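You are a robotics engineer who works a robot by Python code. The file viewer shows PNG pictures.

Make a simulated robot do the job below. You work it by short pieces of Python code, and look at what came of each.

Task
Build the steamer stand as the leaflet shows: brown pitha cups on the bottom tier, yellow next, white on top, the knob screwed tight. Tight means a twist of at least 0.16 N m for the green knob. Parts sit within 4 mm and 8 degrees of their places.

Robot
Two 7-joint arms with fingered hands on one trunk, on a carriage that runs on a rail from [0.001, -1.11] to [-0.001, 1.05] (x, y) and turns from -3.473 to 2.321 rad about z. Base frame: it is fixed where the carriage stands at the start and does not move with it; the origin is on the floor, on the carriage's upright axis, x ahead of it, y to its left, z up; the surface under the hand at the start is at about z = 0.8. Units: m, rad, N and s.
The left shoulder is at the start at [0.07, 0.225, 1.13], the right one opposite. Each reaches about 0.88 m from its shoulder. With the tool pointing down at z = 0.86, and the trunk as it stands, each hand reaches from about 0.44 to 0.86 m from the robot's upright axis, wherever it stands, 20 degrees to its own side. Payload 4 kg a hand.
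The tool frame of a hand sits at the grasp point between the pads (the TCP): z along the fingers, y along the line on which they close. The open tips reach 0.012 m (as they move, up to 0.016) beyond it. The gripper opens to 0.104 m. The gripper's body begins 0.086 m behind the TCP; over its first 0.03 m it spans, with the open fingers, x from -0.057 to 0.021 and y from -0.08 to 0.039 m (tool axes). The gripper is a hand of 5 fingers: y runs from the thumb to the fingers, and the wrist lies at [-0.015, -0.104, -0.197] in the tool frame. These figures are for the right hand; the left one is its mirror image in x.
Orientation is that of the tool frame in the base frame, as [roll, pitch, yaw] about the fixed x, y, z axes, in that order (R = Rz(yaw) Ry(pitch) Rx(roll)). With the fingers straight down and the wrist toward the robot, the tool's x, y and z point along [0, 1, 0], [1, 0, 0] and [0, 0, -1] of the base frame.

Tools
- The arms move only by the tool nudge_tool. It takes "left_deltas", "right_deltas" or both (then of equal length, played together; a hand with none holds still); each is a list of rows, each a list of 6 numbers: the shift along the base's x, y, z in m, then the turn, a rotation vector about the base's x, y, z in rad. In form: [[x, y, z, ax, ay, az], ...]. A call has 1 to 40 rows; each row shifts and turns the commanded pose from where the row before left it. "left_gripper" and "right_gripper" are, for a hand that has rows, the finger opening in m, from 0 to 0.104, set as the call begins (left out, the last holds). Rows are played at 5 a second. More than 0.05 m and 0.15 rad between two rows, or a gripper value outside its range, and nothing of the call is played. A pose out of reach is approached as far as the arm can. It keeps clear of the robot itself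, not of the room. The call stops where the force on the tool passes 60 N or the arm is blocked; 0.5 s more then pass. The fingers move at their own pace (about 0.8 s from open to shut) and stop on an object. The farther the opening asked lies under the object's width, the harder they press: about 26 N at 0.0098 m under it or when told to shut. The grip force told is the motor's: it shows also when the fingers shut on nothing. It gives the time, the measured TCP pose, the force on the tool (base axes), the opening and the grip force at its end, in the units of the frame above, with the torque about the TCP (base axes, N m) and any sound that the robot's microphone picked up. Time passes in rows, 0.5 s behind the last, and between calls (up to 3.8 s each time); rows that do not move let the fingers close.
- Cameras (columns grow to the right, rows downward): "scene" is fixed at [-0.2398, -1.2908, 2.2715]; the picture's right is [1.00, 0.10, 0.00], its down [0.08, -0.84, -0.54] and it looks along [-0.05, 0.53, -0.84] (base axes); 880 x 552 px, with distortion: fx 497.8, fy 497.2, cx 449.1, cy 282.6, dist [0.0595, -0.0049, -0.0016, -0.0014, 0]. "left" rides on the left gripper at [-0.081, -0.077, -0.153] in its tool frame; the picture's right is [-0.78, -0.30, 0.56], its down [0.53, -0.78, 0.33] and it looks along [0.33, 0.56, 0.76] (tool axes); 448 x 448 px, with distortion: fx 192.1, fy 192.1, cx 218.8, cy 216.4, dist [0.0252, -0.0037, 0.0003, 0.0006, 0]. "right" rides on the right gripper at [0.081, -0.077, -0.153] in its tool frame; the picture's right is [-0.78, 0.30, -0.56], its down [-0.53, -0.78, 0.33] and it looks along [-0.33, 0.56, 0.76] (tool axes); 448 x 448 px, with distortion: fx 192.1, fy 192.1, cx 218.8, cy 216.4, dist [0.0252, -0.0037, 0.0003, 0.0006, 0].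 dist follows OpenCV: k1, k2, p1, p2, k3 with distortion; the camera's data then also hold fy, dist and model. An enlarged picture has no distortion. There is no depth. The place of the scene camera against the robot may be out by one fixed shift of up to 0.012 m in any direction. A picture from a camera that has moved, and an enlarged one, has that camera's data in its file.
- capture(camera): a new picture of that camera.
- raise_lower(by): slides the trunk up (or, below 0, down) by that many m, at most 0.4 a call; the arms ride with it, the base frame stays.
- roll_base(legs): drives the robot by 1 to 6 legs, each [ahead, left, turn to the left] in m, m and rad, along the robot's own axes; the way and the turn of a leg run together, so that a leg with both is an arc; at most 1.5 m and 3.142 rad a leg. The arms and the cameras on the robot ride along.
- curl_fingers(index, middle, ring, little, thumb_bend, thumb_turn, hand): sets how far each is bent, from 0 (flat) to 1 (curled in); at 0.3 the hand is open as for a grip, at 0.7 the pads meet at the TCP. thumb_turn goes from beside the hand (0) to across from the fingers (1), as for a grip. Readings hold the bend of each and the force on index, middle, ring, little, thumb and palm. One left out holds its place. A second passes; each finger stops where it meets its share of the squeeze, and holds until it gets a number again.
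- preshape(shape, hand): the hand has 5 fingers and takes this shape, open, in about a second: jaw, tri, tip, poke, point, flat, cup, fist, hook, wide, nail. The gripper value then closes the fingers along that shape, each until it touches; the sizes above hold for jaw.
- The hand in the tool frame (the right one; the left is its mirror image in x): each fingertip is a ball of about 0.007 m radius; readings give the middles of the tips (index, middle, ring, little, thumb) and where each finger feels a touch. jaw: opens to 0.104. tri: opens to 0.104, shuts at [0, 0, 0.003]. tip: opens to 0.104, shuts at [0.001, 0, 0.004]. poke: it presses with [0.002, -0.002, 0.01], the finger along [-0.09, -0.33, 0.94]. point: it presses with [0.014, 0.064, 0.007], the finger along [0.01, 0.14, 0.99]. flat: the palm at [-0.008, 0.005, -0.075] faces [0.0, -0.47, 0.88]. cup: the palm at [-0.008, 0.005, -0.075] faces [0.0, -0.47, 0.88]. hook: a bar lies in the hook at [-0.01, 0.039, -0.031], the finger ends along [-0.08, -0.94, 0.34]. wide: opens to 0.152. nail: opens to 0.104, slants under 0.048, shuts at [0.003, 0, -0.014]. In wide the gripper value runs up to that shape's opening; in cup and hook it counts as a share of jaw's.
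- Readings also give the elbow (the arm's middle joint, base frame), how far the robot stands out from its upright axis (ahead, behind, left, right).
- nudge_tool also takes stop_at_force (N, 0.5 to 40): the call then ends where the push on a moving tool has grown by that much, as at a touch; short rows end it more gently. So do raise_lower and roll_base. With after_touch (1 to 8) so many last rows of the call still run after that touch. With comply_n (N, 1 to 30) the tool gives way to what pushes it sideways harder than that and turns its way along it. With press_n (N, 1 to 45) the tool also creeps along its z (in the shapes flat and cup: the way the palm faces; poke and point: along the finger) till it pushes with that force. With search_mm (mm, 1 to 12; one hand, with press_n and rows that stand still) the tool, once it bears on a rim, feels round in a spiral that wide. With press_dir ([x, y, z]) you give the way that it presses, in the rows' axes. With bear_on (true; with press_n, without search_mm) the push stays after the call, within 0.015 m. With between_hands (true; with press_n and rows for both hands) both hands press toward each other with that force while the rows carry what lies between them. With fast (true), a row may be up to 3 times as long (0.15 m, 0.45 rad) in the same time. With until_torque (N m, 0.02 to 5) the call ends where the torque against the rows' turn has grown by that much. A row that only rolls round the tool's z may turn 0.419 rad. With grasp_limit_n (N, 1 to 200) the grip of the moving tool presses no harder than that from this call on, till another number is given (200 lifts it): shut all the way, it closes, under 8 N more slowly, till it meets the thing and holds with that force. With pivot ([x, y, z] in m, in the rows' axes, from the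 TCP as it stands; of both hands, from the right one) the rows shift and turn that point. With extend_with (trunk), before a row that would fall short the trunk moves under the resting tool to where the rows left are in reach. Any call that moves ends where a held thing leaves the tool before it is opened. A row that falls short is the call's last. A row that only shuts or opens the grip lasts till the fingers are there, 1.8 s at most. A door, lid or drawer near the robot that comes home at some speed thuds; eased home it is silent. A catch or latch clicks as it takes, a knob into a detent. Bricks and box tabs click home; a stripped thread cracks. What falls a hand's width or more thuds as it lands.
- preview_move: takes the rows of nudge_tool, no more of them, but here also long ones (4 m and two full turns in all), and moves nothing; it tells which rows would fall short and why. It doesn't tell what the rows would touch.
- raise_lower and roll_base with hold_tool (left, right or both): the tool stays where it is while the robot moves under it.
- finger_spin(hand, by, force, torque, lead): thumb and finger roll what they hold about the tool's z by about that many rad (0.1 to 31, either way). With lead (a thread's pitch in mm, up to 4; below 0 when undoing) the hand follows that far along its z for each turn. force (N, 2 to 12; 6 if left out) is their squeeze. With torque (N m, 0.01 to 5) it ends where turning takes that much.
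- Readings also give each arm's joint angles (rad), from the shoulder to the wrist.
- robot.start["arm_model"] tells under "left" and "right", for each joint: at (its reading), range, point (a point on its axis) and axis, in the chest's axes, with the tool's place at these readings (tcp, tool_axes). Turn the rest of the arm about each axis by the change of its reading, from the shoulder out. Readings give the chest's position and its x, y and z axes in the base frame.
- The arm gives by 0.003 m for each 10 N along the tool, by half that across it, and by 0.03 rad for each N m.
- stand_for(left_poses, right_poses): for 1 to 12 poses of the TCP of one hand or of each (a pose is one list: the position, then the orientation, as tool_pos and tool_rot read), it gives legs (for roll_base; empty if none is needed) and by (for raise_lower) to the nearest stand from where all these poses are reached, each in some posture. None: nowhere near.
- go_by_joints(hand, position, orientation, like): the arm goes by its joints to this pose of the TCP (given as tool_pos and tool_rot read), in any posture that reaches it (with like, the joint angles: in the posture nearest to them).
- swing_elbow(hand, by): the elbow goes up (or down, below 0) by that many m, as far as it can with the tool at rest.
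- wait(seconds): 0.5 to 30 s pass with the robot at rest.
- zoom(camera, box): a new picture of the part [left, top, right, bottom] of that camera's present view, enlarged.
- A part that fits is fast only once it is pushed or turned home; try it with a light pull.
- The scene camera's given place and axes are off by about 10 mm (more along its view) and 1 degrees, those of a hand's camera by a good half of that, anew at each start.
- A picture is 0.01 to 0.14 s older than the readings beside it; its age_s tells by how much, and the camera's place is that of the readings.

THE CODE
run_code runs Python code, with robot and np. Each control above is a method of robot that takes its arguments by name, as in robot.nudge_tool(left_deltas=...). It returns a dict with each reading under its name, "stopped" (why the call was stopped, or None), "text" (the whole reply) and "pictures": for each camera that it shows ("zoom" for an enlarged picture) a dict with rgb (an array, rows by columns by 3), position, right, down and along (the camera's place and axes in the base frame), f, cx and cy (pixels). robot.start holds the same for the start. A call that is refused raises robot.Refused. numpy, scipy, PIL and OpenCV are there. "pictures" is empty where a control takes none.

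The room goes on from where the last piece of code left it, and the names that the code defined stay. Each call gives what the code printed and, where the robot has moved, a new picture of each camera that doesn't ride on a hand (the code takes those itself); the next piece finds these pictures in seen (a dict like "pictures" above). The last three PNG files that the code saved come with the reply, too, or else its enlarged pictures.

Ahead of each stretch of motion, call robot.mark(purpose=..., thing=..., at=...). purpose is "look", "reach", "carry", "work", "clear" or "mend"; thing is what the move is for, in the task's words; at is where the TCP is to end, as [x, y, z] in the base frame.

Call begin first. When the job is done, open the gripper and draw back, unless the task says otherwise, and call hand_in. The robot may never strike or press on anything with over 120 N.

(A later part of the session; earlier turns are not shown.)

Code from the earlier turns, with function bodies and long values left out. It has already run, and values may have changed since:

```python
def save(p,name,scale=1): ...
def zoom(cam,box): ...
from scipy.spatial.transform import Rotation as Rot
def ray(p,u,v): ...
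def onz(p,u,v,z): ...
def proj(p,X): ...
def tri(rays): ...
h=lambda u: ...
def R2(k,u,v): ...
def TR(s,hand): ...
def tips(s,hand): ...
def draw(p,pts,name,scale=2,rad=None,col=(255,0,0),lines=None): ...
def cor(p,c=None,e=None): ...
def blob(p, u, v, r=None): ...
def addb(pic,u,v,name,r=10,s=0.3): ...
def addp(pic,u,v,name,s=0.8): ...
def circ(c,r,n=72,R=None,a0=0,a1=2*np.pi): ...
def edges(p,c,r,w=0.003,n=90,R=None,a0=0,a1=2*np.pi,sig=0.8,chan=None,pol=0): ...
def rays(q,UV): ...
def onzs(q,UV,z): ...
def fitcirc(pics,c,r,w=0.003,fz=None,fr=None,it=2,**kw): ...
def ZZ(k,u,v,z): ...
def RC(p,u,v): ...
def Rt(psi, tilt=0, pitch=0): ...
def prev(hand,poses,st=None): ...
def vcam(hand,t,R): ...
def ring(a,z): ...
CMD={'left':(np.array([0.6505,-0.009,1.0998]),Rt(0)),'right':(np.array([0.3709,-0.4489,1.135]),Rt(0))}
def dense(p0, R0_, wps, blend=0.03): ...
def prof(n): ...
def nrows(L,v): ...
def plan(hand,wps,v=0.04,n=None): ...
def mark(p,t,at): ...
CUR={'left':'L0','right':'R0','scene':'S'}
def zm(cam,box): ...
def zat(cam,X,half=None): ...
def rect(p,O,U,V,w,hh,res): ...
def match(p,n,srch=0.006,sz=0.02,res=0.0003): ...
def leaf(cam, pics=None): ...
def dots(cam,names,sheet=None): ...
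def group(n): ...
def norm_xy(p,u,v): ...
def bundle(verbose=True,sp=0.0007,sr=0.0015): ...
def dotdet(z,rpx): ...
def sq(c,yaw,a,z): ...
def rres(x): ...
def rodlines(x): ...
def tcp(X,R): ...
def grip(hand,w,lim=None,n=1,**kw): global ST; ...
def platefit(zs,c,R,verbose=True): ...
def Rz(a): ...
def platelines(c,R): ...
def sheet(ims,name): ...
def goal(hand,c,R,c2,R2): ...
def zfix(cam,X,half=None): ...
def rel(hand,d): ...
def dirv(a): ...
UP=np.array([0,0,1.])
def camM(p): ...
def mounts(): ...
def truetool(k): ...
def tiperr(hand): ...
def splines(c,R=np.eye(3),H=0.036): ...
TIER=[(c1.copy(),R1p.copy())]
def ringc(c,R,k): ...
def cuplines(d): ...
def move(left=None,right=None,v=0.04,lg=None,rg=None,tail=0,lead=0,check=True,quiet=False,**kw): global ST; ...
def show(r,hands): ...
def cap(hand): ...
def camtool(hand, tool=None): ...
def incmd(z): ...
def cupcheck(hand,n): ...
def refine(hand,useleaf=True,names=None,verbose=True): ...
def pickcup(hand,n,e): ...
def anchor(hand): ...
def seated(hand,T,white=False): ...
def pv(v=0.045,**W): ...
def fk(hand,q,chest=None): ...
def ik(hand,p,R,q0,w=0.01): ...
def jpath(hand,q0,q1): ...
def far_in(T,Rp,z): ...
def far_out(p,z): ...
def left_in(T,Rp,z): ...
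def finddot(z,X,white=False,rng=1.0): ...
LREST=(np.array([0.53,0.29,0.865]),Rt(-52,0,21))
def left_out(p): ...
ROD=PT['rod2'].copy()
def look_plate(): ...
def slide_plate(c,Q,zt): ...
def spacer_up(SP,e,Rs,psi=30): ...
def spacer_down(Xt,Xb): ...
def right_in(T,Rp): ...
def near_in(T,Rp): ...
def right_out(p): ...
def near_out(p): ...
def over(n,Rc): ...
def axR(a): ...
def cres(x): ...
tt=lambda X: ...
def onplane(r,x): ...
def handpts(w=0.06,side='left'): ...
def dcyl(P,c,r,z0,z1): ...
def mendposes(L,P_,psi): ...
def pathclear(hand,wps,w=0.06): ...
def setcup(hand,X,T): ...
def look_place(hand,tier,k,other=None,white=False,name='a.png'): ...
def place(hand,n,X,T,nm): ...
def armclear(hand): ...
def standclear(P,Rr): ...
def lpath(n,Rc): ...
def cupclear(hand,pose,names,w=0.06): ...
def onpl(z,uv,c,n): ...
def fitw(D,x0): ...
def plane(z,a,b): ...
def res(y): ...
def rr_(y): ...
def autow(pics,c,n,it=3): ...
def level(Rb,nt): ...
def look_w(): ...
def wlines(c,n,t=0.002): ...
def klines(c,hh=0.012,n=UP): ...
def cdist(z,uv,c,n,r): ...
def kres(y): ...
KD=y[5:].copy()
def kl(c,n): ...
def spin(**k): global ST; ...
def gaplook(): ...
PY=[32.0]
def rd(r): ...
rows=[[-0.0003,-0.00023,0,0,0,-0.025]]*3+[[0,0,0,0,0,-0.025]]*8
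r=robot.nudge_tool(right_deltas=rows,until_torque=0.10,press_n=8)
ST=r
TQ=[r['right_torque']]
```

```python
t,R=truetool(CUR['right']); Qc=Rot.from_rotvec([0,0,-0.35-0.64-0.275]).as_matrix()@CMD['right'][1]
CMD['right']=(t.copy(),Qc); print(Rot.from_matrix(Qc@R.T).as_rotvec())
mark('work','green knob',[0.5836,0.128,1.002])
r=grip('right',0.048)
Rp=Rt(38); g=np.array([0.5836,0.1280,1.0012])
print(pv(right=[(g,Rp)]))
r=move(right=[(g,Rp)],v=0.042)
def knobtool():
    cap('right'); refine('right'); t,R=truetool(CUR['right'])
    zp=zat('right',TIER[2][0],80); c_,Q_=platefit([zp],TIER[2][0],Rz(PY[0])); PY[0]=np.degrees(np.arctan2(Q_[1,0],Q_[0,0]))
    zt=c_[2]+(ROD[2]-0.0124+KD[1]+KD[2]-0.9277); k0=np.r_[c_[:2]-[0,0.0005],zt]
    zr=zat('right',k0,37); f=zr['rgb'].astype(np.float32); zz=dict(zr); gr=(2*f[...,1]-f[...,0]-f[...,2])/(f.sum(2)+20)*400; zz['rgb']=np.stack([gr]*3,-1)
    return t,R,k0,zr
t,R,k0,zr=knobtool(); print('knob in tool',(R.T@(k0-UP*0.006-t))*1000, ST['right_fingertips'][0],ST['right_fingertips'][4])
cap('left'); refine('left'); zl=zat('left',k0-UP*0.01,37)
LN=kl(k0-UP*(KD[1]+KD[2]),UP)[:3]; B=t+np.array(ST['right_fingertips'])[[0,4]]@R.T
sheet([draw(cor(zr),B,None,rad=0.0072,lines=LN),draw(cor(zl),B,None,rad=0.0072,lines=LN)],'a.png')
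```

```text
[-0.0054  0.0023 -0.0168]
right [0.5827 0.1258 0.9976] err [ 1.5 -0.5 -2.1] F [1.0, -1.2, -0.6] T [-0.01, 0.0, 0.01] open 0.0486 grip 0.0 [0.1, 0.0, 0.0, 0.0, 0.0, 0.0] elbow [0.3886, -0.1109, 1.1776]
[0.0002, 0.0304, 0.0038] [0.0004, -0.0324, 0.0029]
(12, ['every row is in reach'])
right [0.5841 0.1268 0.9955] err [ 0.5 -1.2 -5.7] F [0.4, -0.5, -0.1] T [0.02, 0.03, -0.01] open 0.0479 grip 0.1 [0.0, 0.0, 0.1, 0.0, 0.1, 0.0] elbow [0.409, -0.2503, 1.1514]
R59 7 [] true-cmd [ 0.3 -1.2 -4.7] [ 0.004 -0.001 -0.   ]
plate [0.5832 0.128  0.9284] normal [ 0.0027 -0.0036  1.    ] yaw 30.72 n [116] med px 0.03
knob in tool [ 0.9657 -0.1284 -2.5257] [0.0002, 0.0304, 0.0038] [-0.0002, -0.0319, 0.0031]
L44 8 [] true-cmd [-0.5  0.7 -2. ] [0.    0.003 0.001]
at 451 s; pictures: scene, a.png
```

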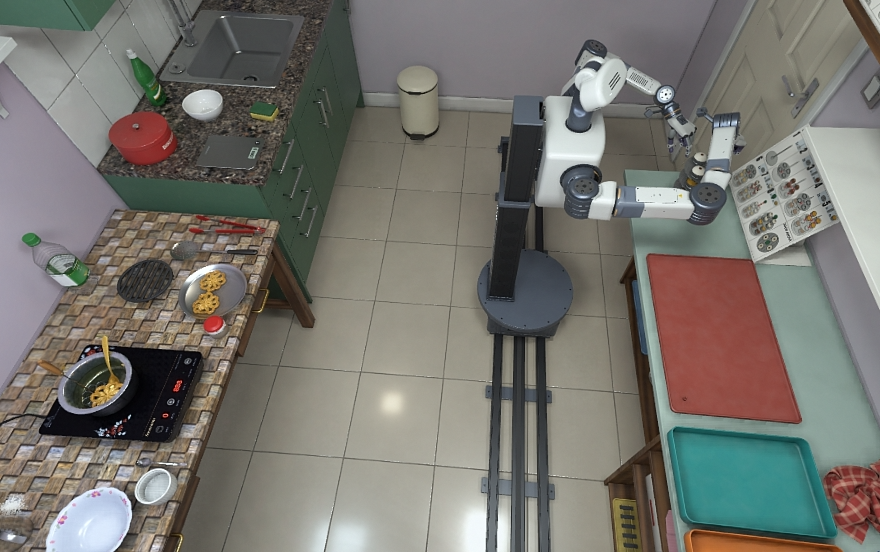

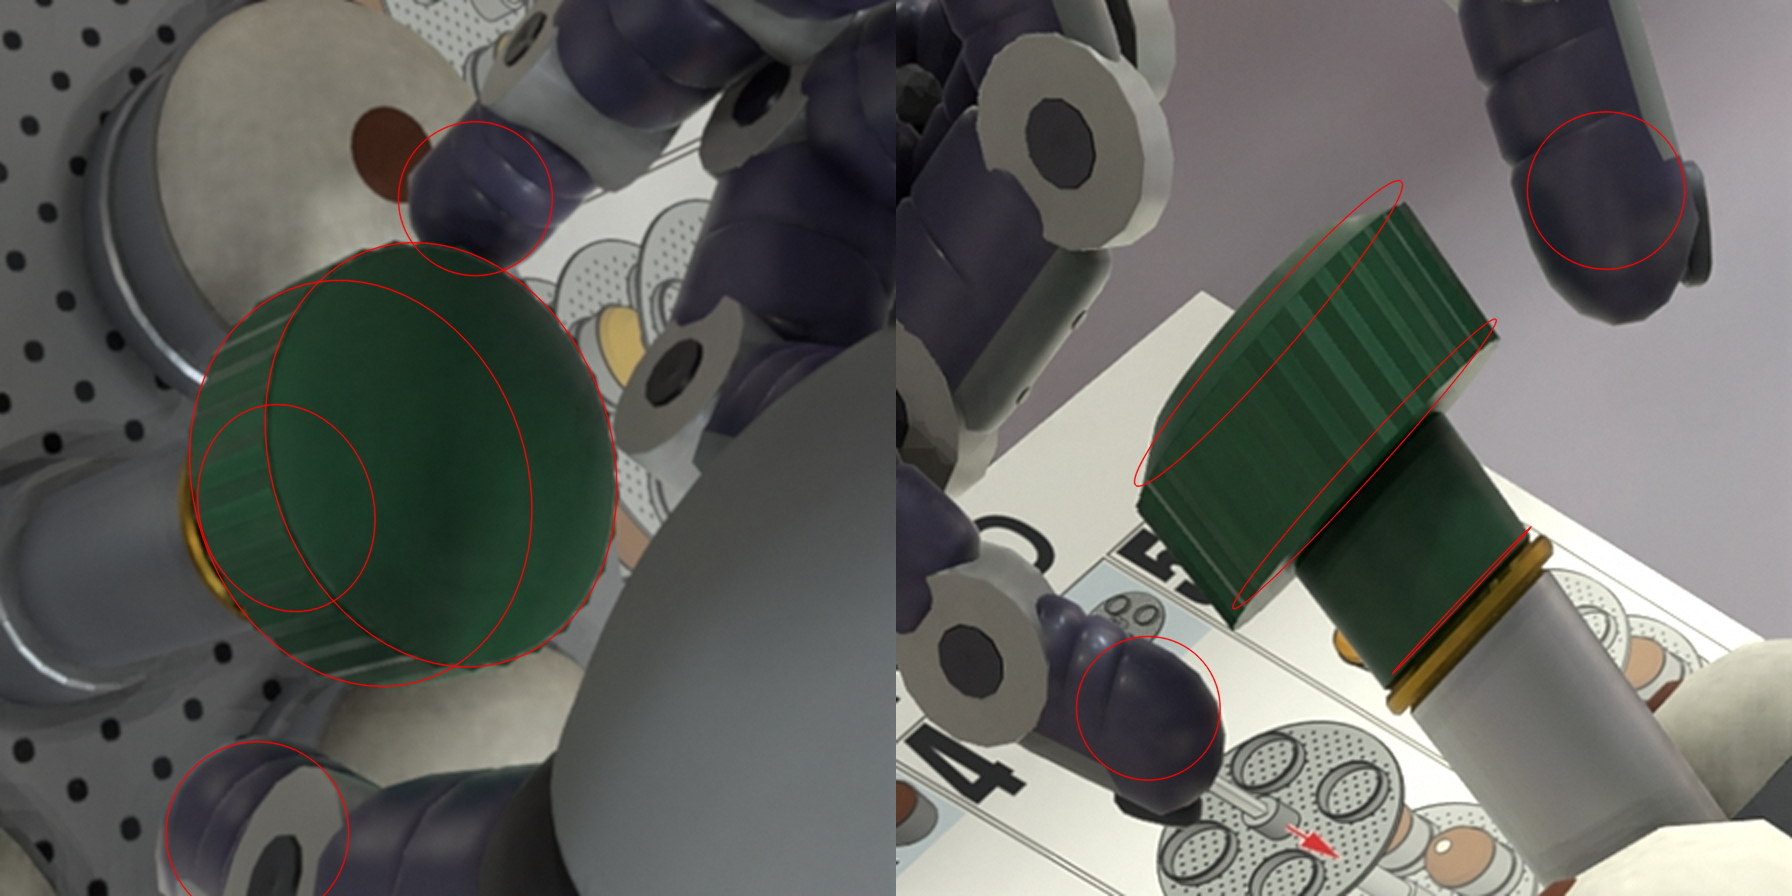

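```python
d=R@np.array([0.0011,0.0005,0])+UP*0.0056
r=move(right=[rel('right',d)],v=0.004)
r=grip('right',0.0,20,n=3); print(r['right_touch'], r.get('right_mean force'))
rows=[[0,0,0,0,0,-0.04]]*30
print(robot.preview_move(right_deltas=rows)['text'][:100])
r=robot.nudge_tool(right_deltas=rows,until_torque=0.23,press_n=8); ST=r; rd(r)
gaplook()
```

```text
right [0.5839 0.1272 1.0023] err [ 0.6 -2.  -4.5] F [0.2, 0.9, -0.2] T [0.02, -0.03, -0.01] open 0.0479 grip 0.0 [0.1, 0.0, 0.1, 0.0, 0.1, 0.0] elbow [0.4081, -0.2518, 1.156]
right [0.5841 0.1288 1.0017] err [ 0.8 -0.4 -5.1] F [0.4, -1.1, -0.3] T [-0.03, -0.02, -0.08] open 0.0291 grip 20.2 [17.1, 0.1, 0.0, 0.1, 17.9, 0.1] elbow [0.4081, -0.2518, 1.156]
[0.0013, 0.0205, 0.0043] [0.0, -0.022, 0.0032]
[[0.002, 0.0171, 0.0041], None, None, None, [-0.0002, -0.0171, 0.0032]] [0.05, -0.37, -0.05]
every row is in reach
right fingertips at the last pose, as now bent (base frame): [[0.602, 0.12, 0.
clock: 461.1
right_tool_pos: [0.5836, 0.1259, 1.0008]
right_tool_rot: [3.136, -0.005, 1.419]
right_force: [-1.3, -4.0, 1.2]
right_torque: [0.01, 0.02, 0.21]
right_opening: 0.029
right_finger_force: 20.5
right_finger forces: [17.9, 0.1, 0.0, 0.0, 18.8, 0.1]
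right_touch: [[0.0034, 0.015, 0.0042], -, -, -, [0.0037, -0.017, 0.003]]
right joints allow a turn about the tool's z of: [0.698, -2.269]
stopped in row 22 (right hand): the torque grew by the amount asked; the commanded pose is now the measured one
stopped: stopped in row 22 (right hand): the torque grew by the amount asked; the commanded pose is now the measured one
R60 16 [] true-cmd [ 0.2 -2.2 -6.5] [ 0.006 -0.004 -0.813]
plate [0.5838 0.1293 0.9271] normal [-0.0021 -0.0006  1.    ] yaw 29.0 n [110] med px 0.03
at 461 s; pictures: scene, a.png
```

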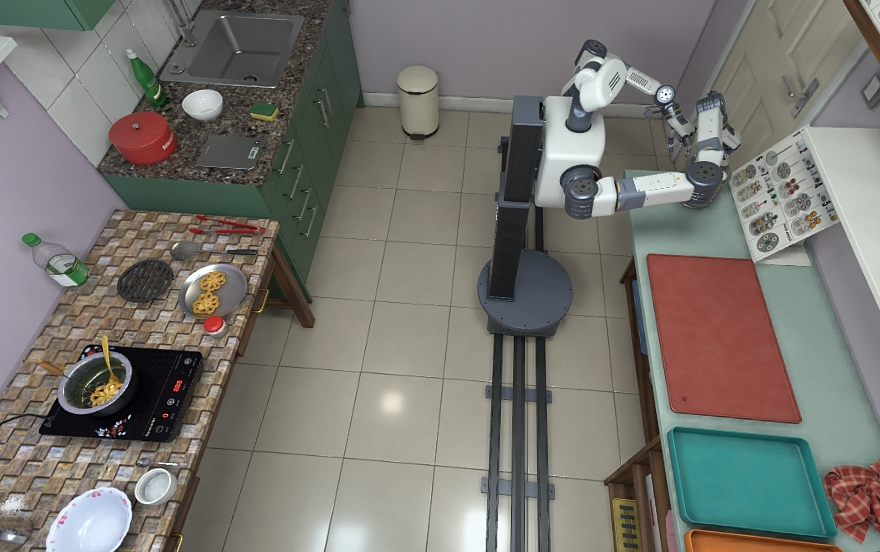

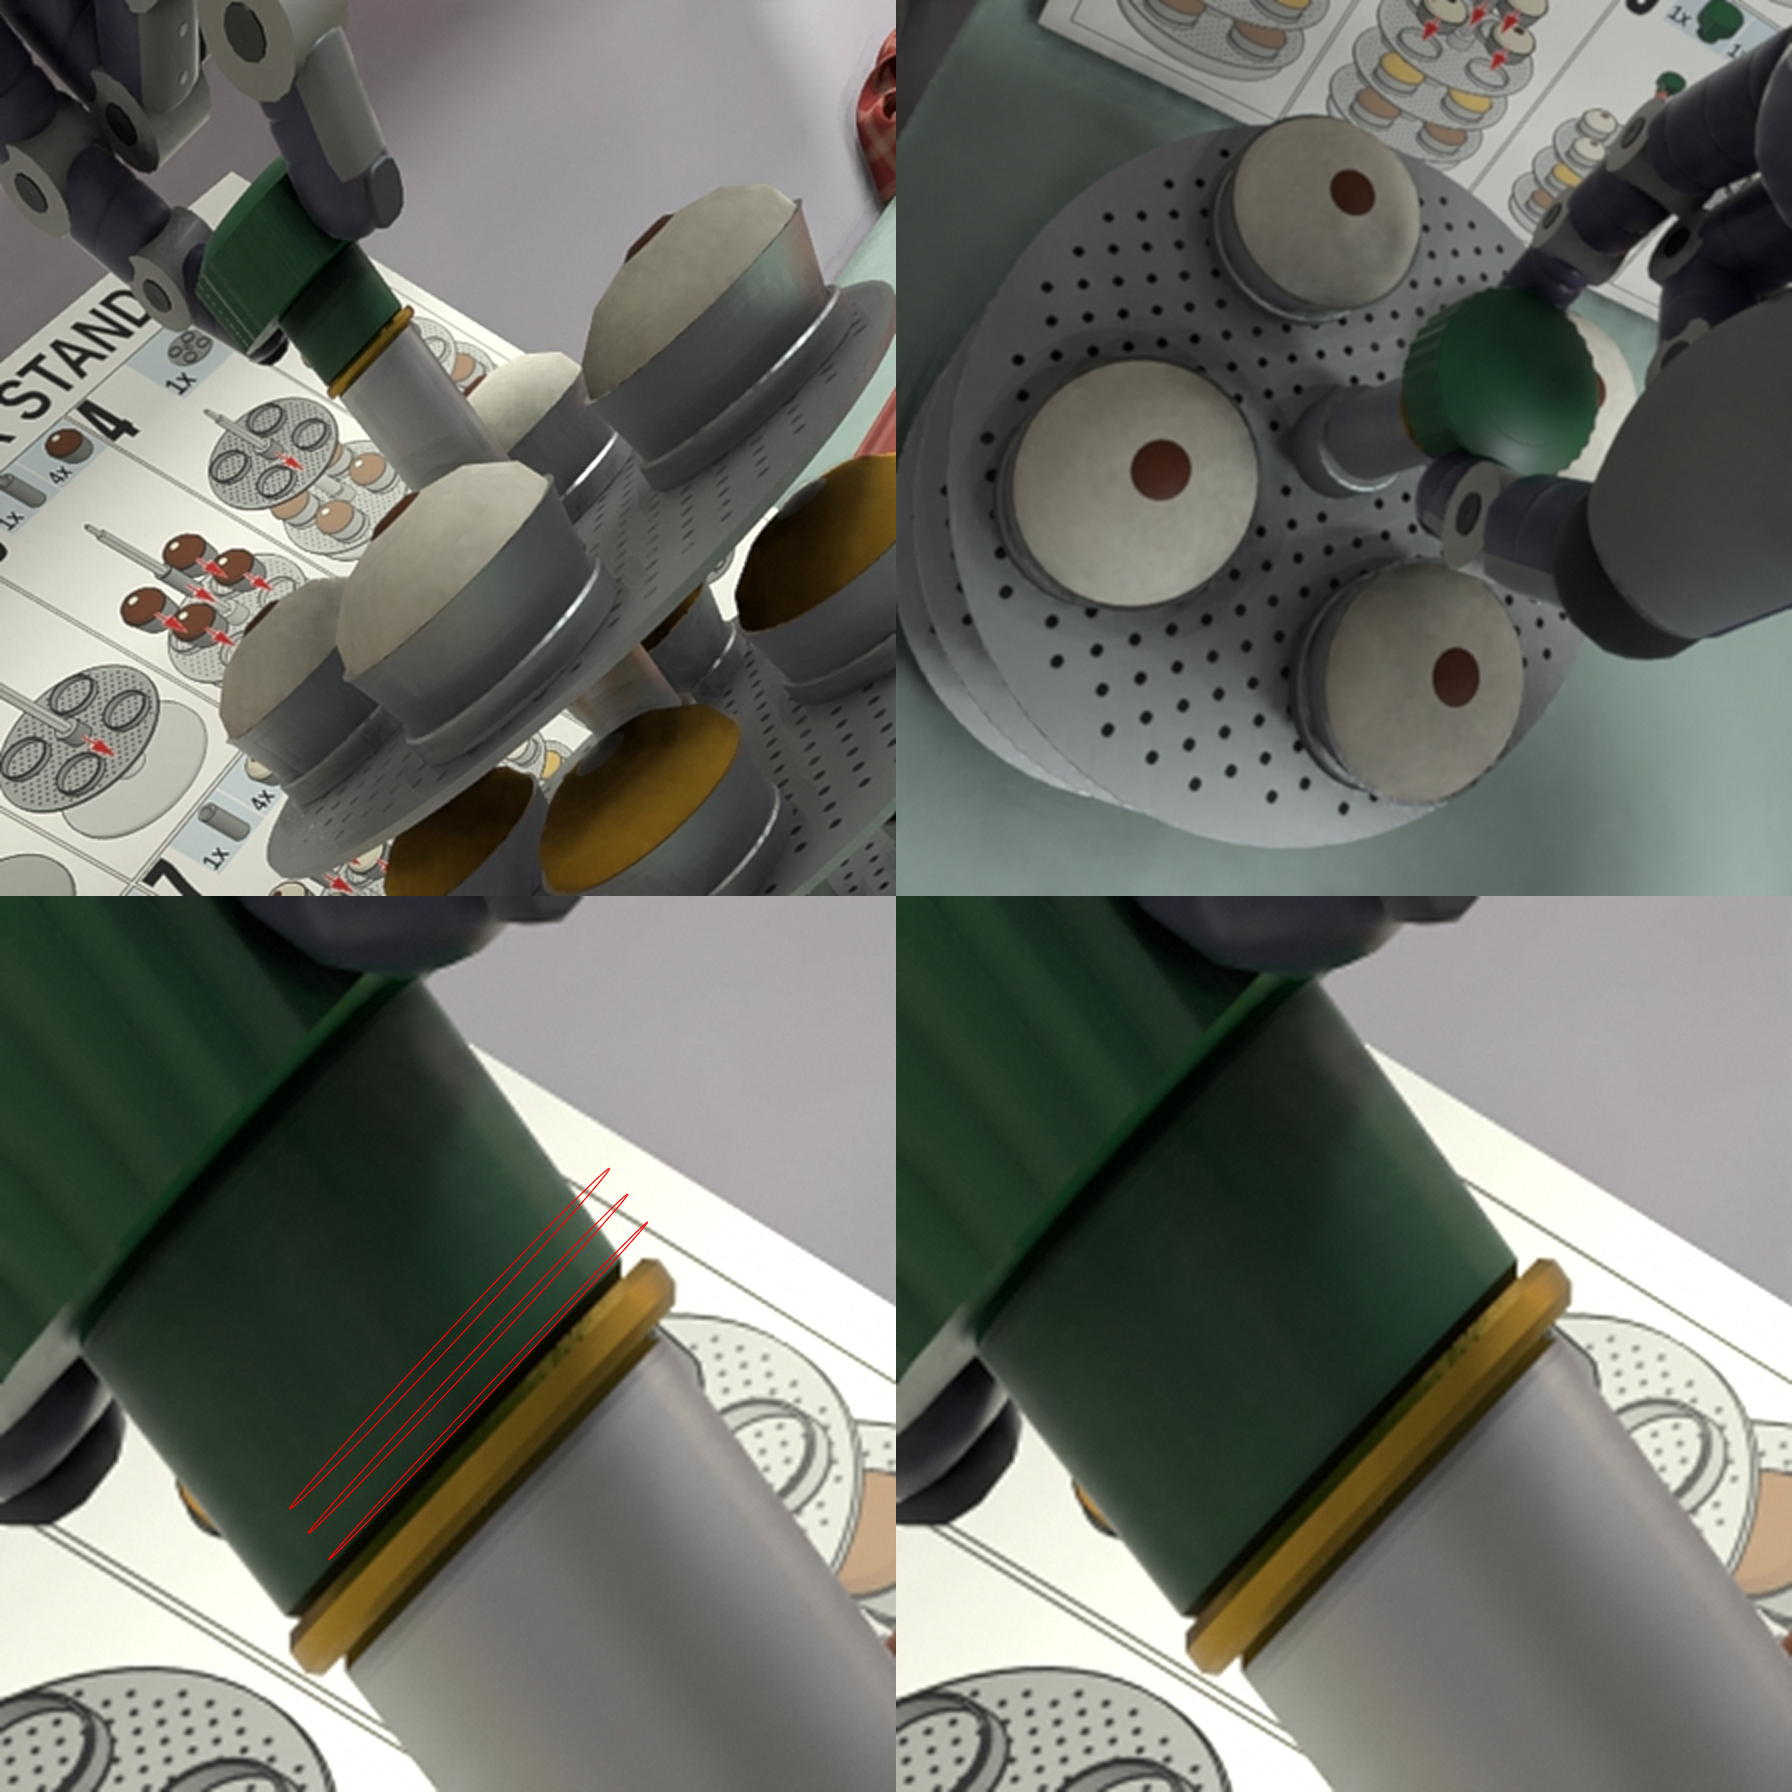

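```python
TQ=[]
for i in range(4):
    q=robot.wait(seconds=0.5); TQ.append(q['right_torque']); ST=q
print(TQ,np.mean(TQ,0),q['right_force'],q.get('right_mean force'))
print([l for l in q['text'].split('\n') if 'sound' in l or 'heard' in l])
```

```text
[[0.03, 0.01, 0.21], [0.02, 0.01, 0.21], [0.01, 0.02, 0.2], [-0.04, 0.03, 0.23]] [0.005  0.0175 0.2125] [-2.8, -3.5, 2.1] [-2.19, -3.74, 1.99]
[]
at 463 s; pictures: scene
```

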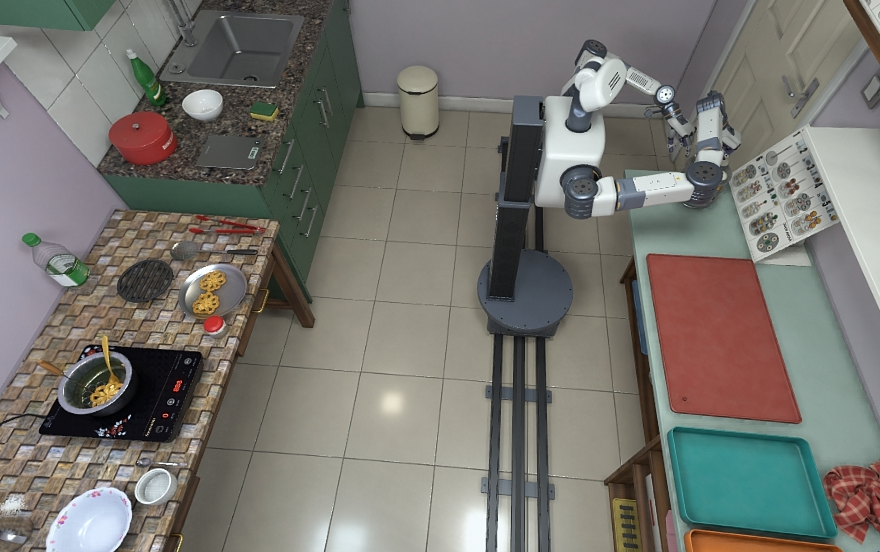

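```python
p,Q=TR(ST,'right'); CMD['right']=(p.copy(),Q.copy())
wr=[(p+UP*0.05,None,0.02),(np.array([0.47,-0.06,1.03]),Q)]
wl=[(LREST[0]+np.array([-0.055,0.05,0.02]),LREST[1])]
print(pv(right=wr,left=wl))
mark('clear','green knob',wr[-1][0])
r=grip('right',0.06)
r=move(right=wr,left=wl,v=0.035)
cap('right'); refine('right'); cap('left'); refine('left')
zs=zat('scene',TIER[1][0]+UP*0.015,58); zl=zat('left',TIER[1][0]+UP*0.03,85); zr=zat('right',TIER[1][0]+UP*0.03,85); zk=zat('left',ROD,25)
sheet([draw(cor(zs),None,None)[100:996,430:1326],draw(cor(zl),None,None),draw(cor(zr),None,None),draw(cor(zk),None,None)],'a.png')
```

```text
(9, ['every row is in reach'])
right [0.584  0.128  1.0005] err [ 0.3  2.1 -0.3] F [0.7, 0.3, -0.4] T [0.01, 0.0, 0.05] open 0.0612 grip 0.0 [0.0, 0.0, 0.1, 0.1, 0.2, 0.1] elbow [0.4048, -0.1846, 1.1698]
[0.0, 0.0372, 0.0043] [-0.0004, -0.0379, 0.0032]
left [0.475  0.3423 0.8816] err [-0.   2.3 -3.4] F [-0.1, -0.2, -1.0] T [-0.02, 0.0, 0.02] open 0.0601 grip 0.0 [0.0, 0.0, 0.1, 0.0, 0.0, 0.1] elbow [0.0865, 0.5647, 1.1205]
right [ 0.4697 -0.0591  1.0291] err [-0.3  0.9 -0.9] F [0.6, 0.7, -0.1] T [0.0, -0.01, 0.0] open 0.0612 grip 0.2 [0.1, 0.0, 0.0, 0.0, 0.0, 0.0] elbow [0.3638, -0.3812, 1.1972]
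R61 29 [] true-cmd [ 0.9  1.8 -1.2] [0.001 0.001 0.001]
L45 10 [] true-cmd [-0.6  0.9 -2.8] [0.001 0.002 0.001]
at 468 s; pictures: scene, a.png
```

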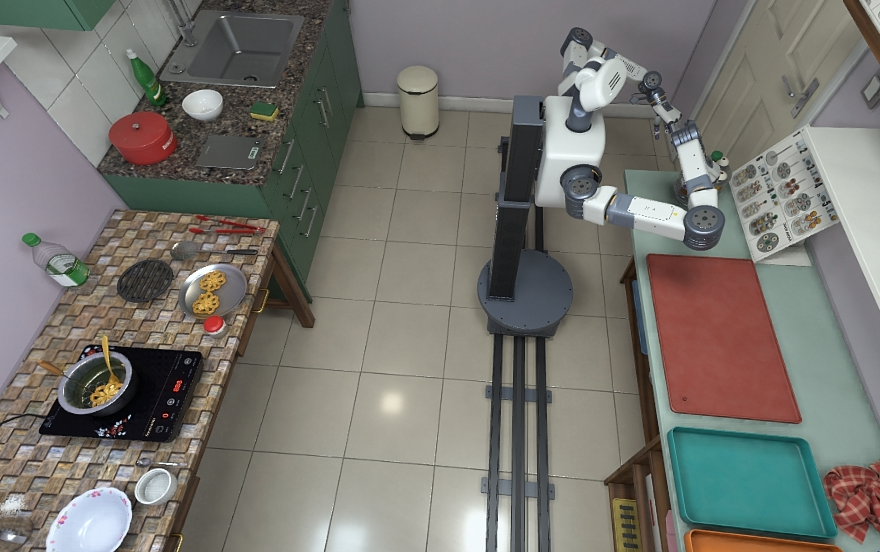

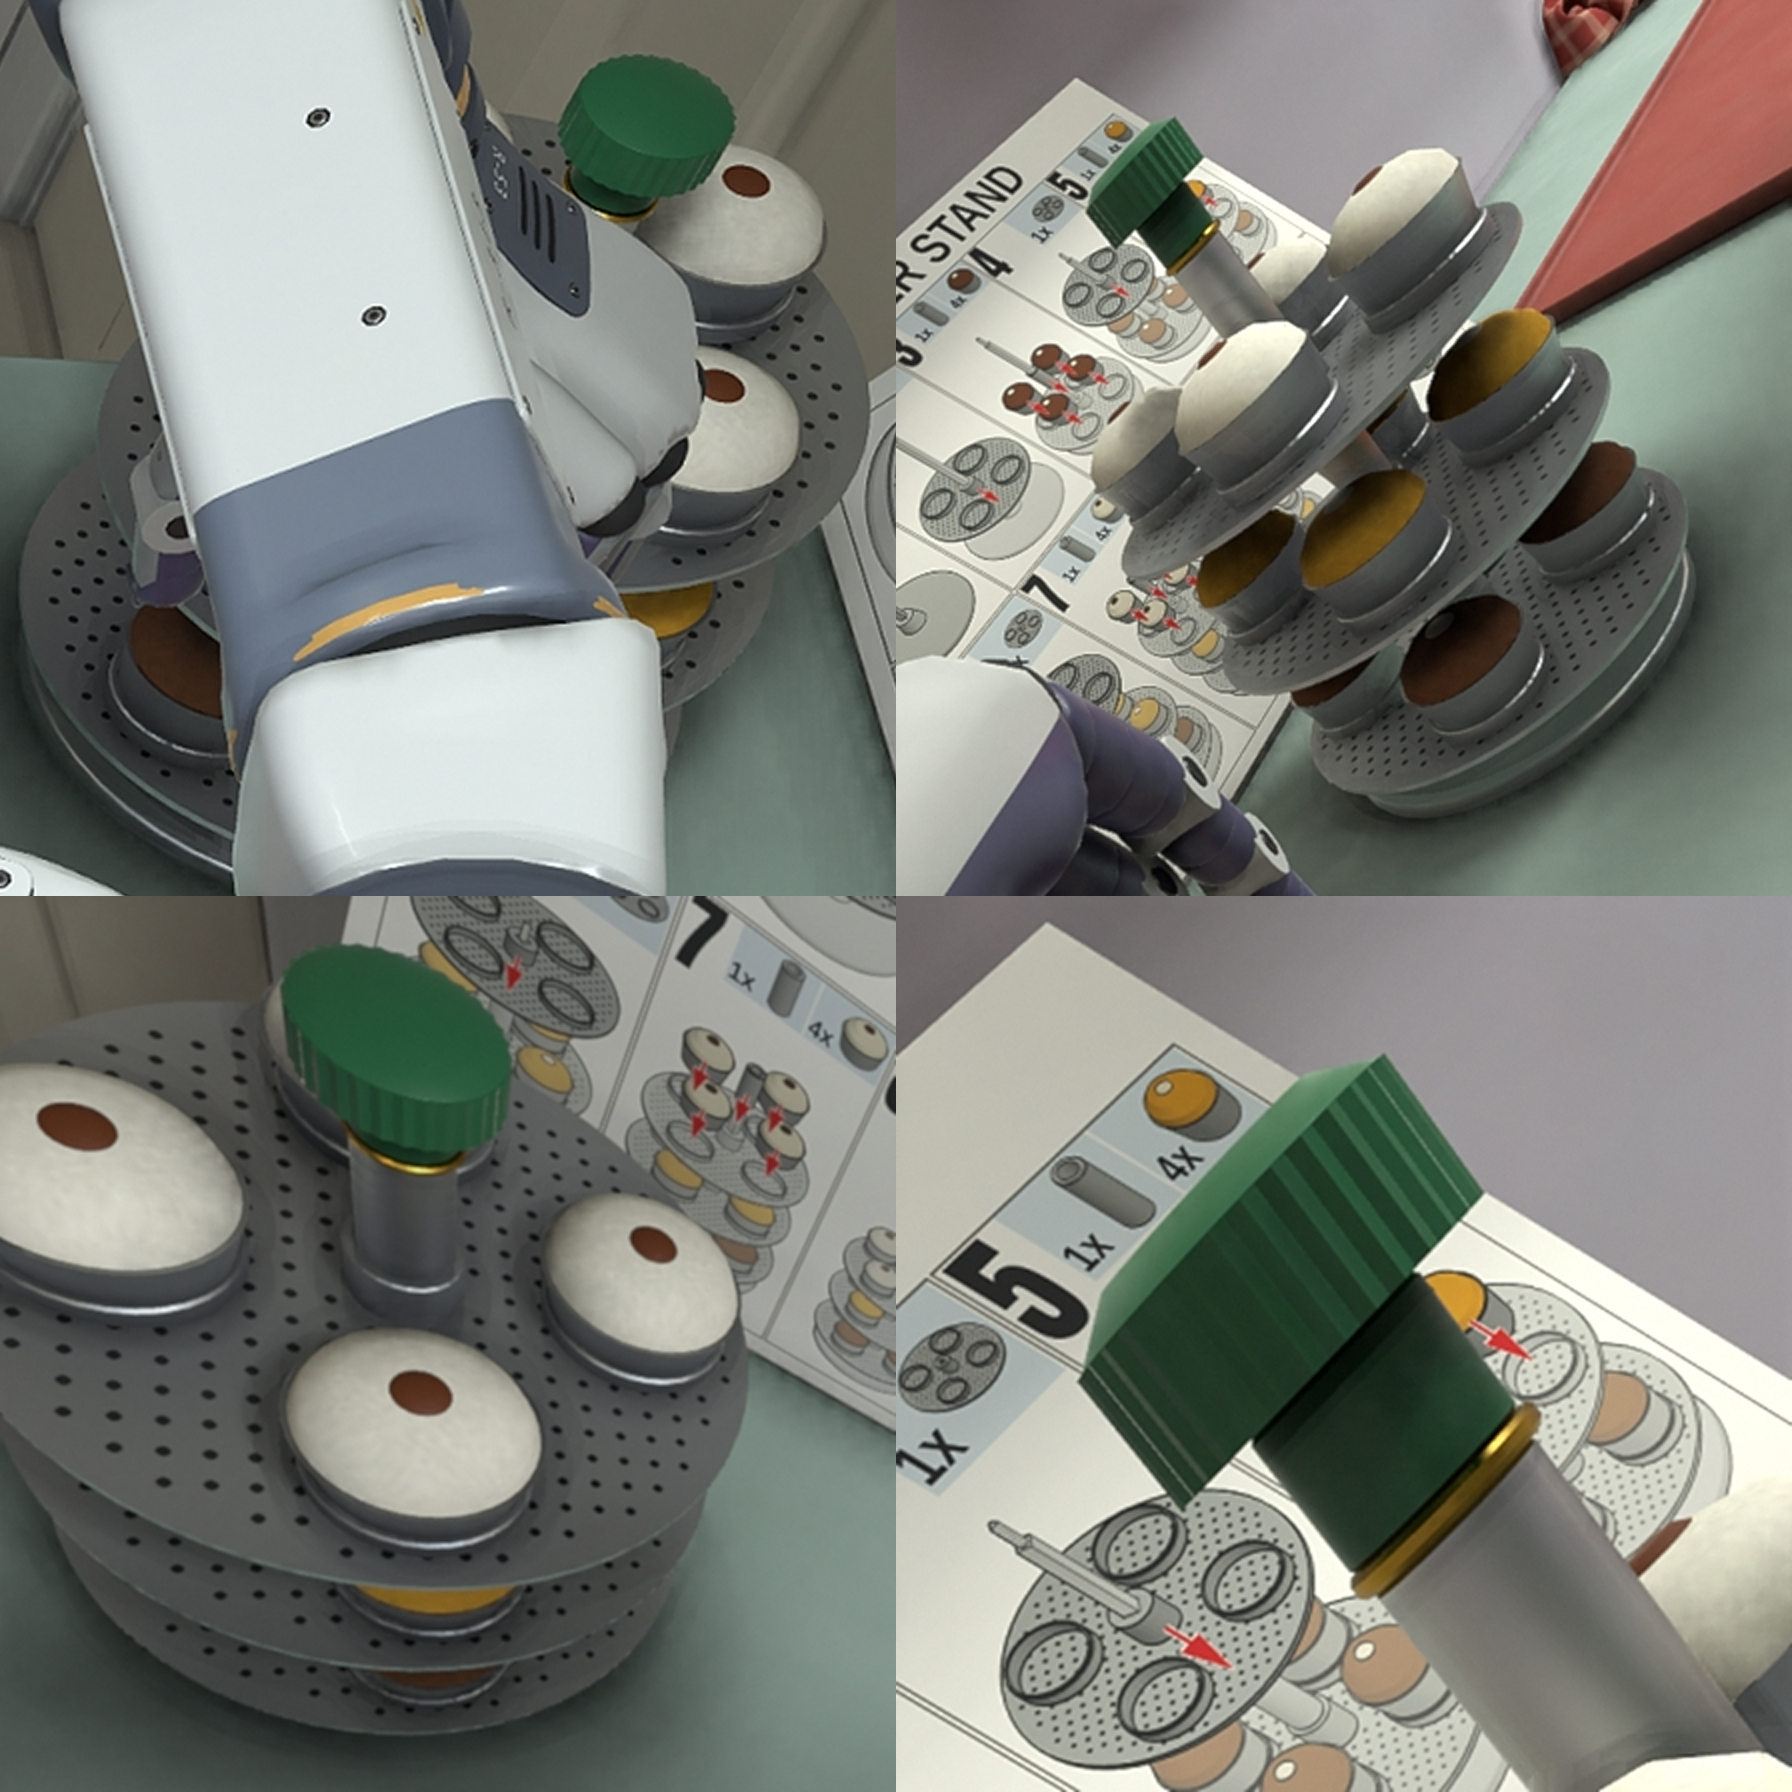

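```python
zp=zat('right',TIER[2][0],85); c_,Q_=platefit([zp],np.array([0.5835,0.1288,0.9276]),Rz(29.0))
LN=[]
for z_ in (0.8232,0.8754,0.9276):
    for k in range(4):
        T_=ringc(np.r_[c_[:2],z_],Q_,k); LN.append((z_,k,T_))
for z_,k,T_ in LN[8:]:
    if k==0: continue
    z=zat('right',T_+UP*0.03); u,v,a=finddot(z,T_+UP*0.0314,True); print(k,((onz(cor(z),u,v,T_[2]+0.0314)-T_)*1000).round(1),round(a,2))
L_=[circ(T_+UP*0.0197,0.0234) for z_,k,T_ in LN]
zl=zat('left',TIER[1][0]+UP*0.02,70); zs=zat('scene',TIER[1][0]+UP*0.015,58)
sheet([draw(cor(zl),None,None,lines=L_),draw(cor(zr),None,None,lines=L_)],'a.png')
```

```text
plate [0.5836 0.1289 0.9275] normal [ 0.0001 -0.0004  1.    ] yaw 29.24 n [136] med px 0.04
1 [ 0.1 -0.2 31.4] 1.18
2 [ 0.3  0.1 31.4] 1.07
3 [-0.1  0.1 31.4] 0.89
at 468 s; pictures: a.png
```

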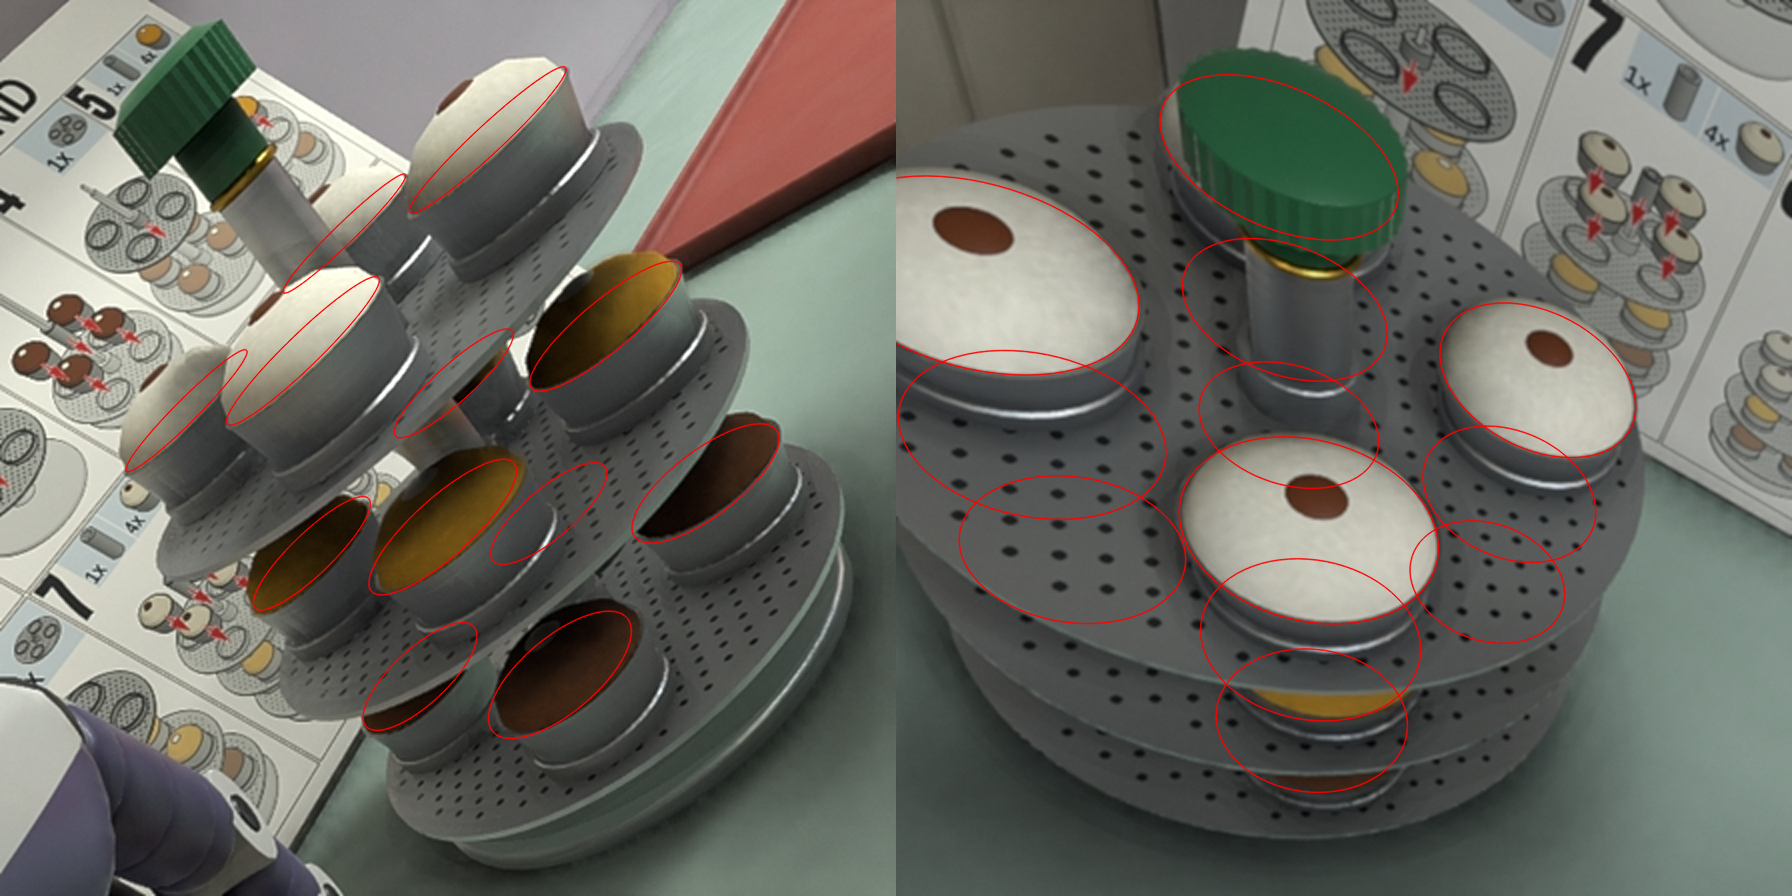

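Request:
hand_in()

```text
Handed in.
```

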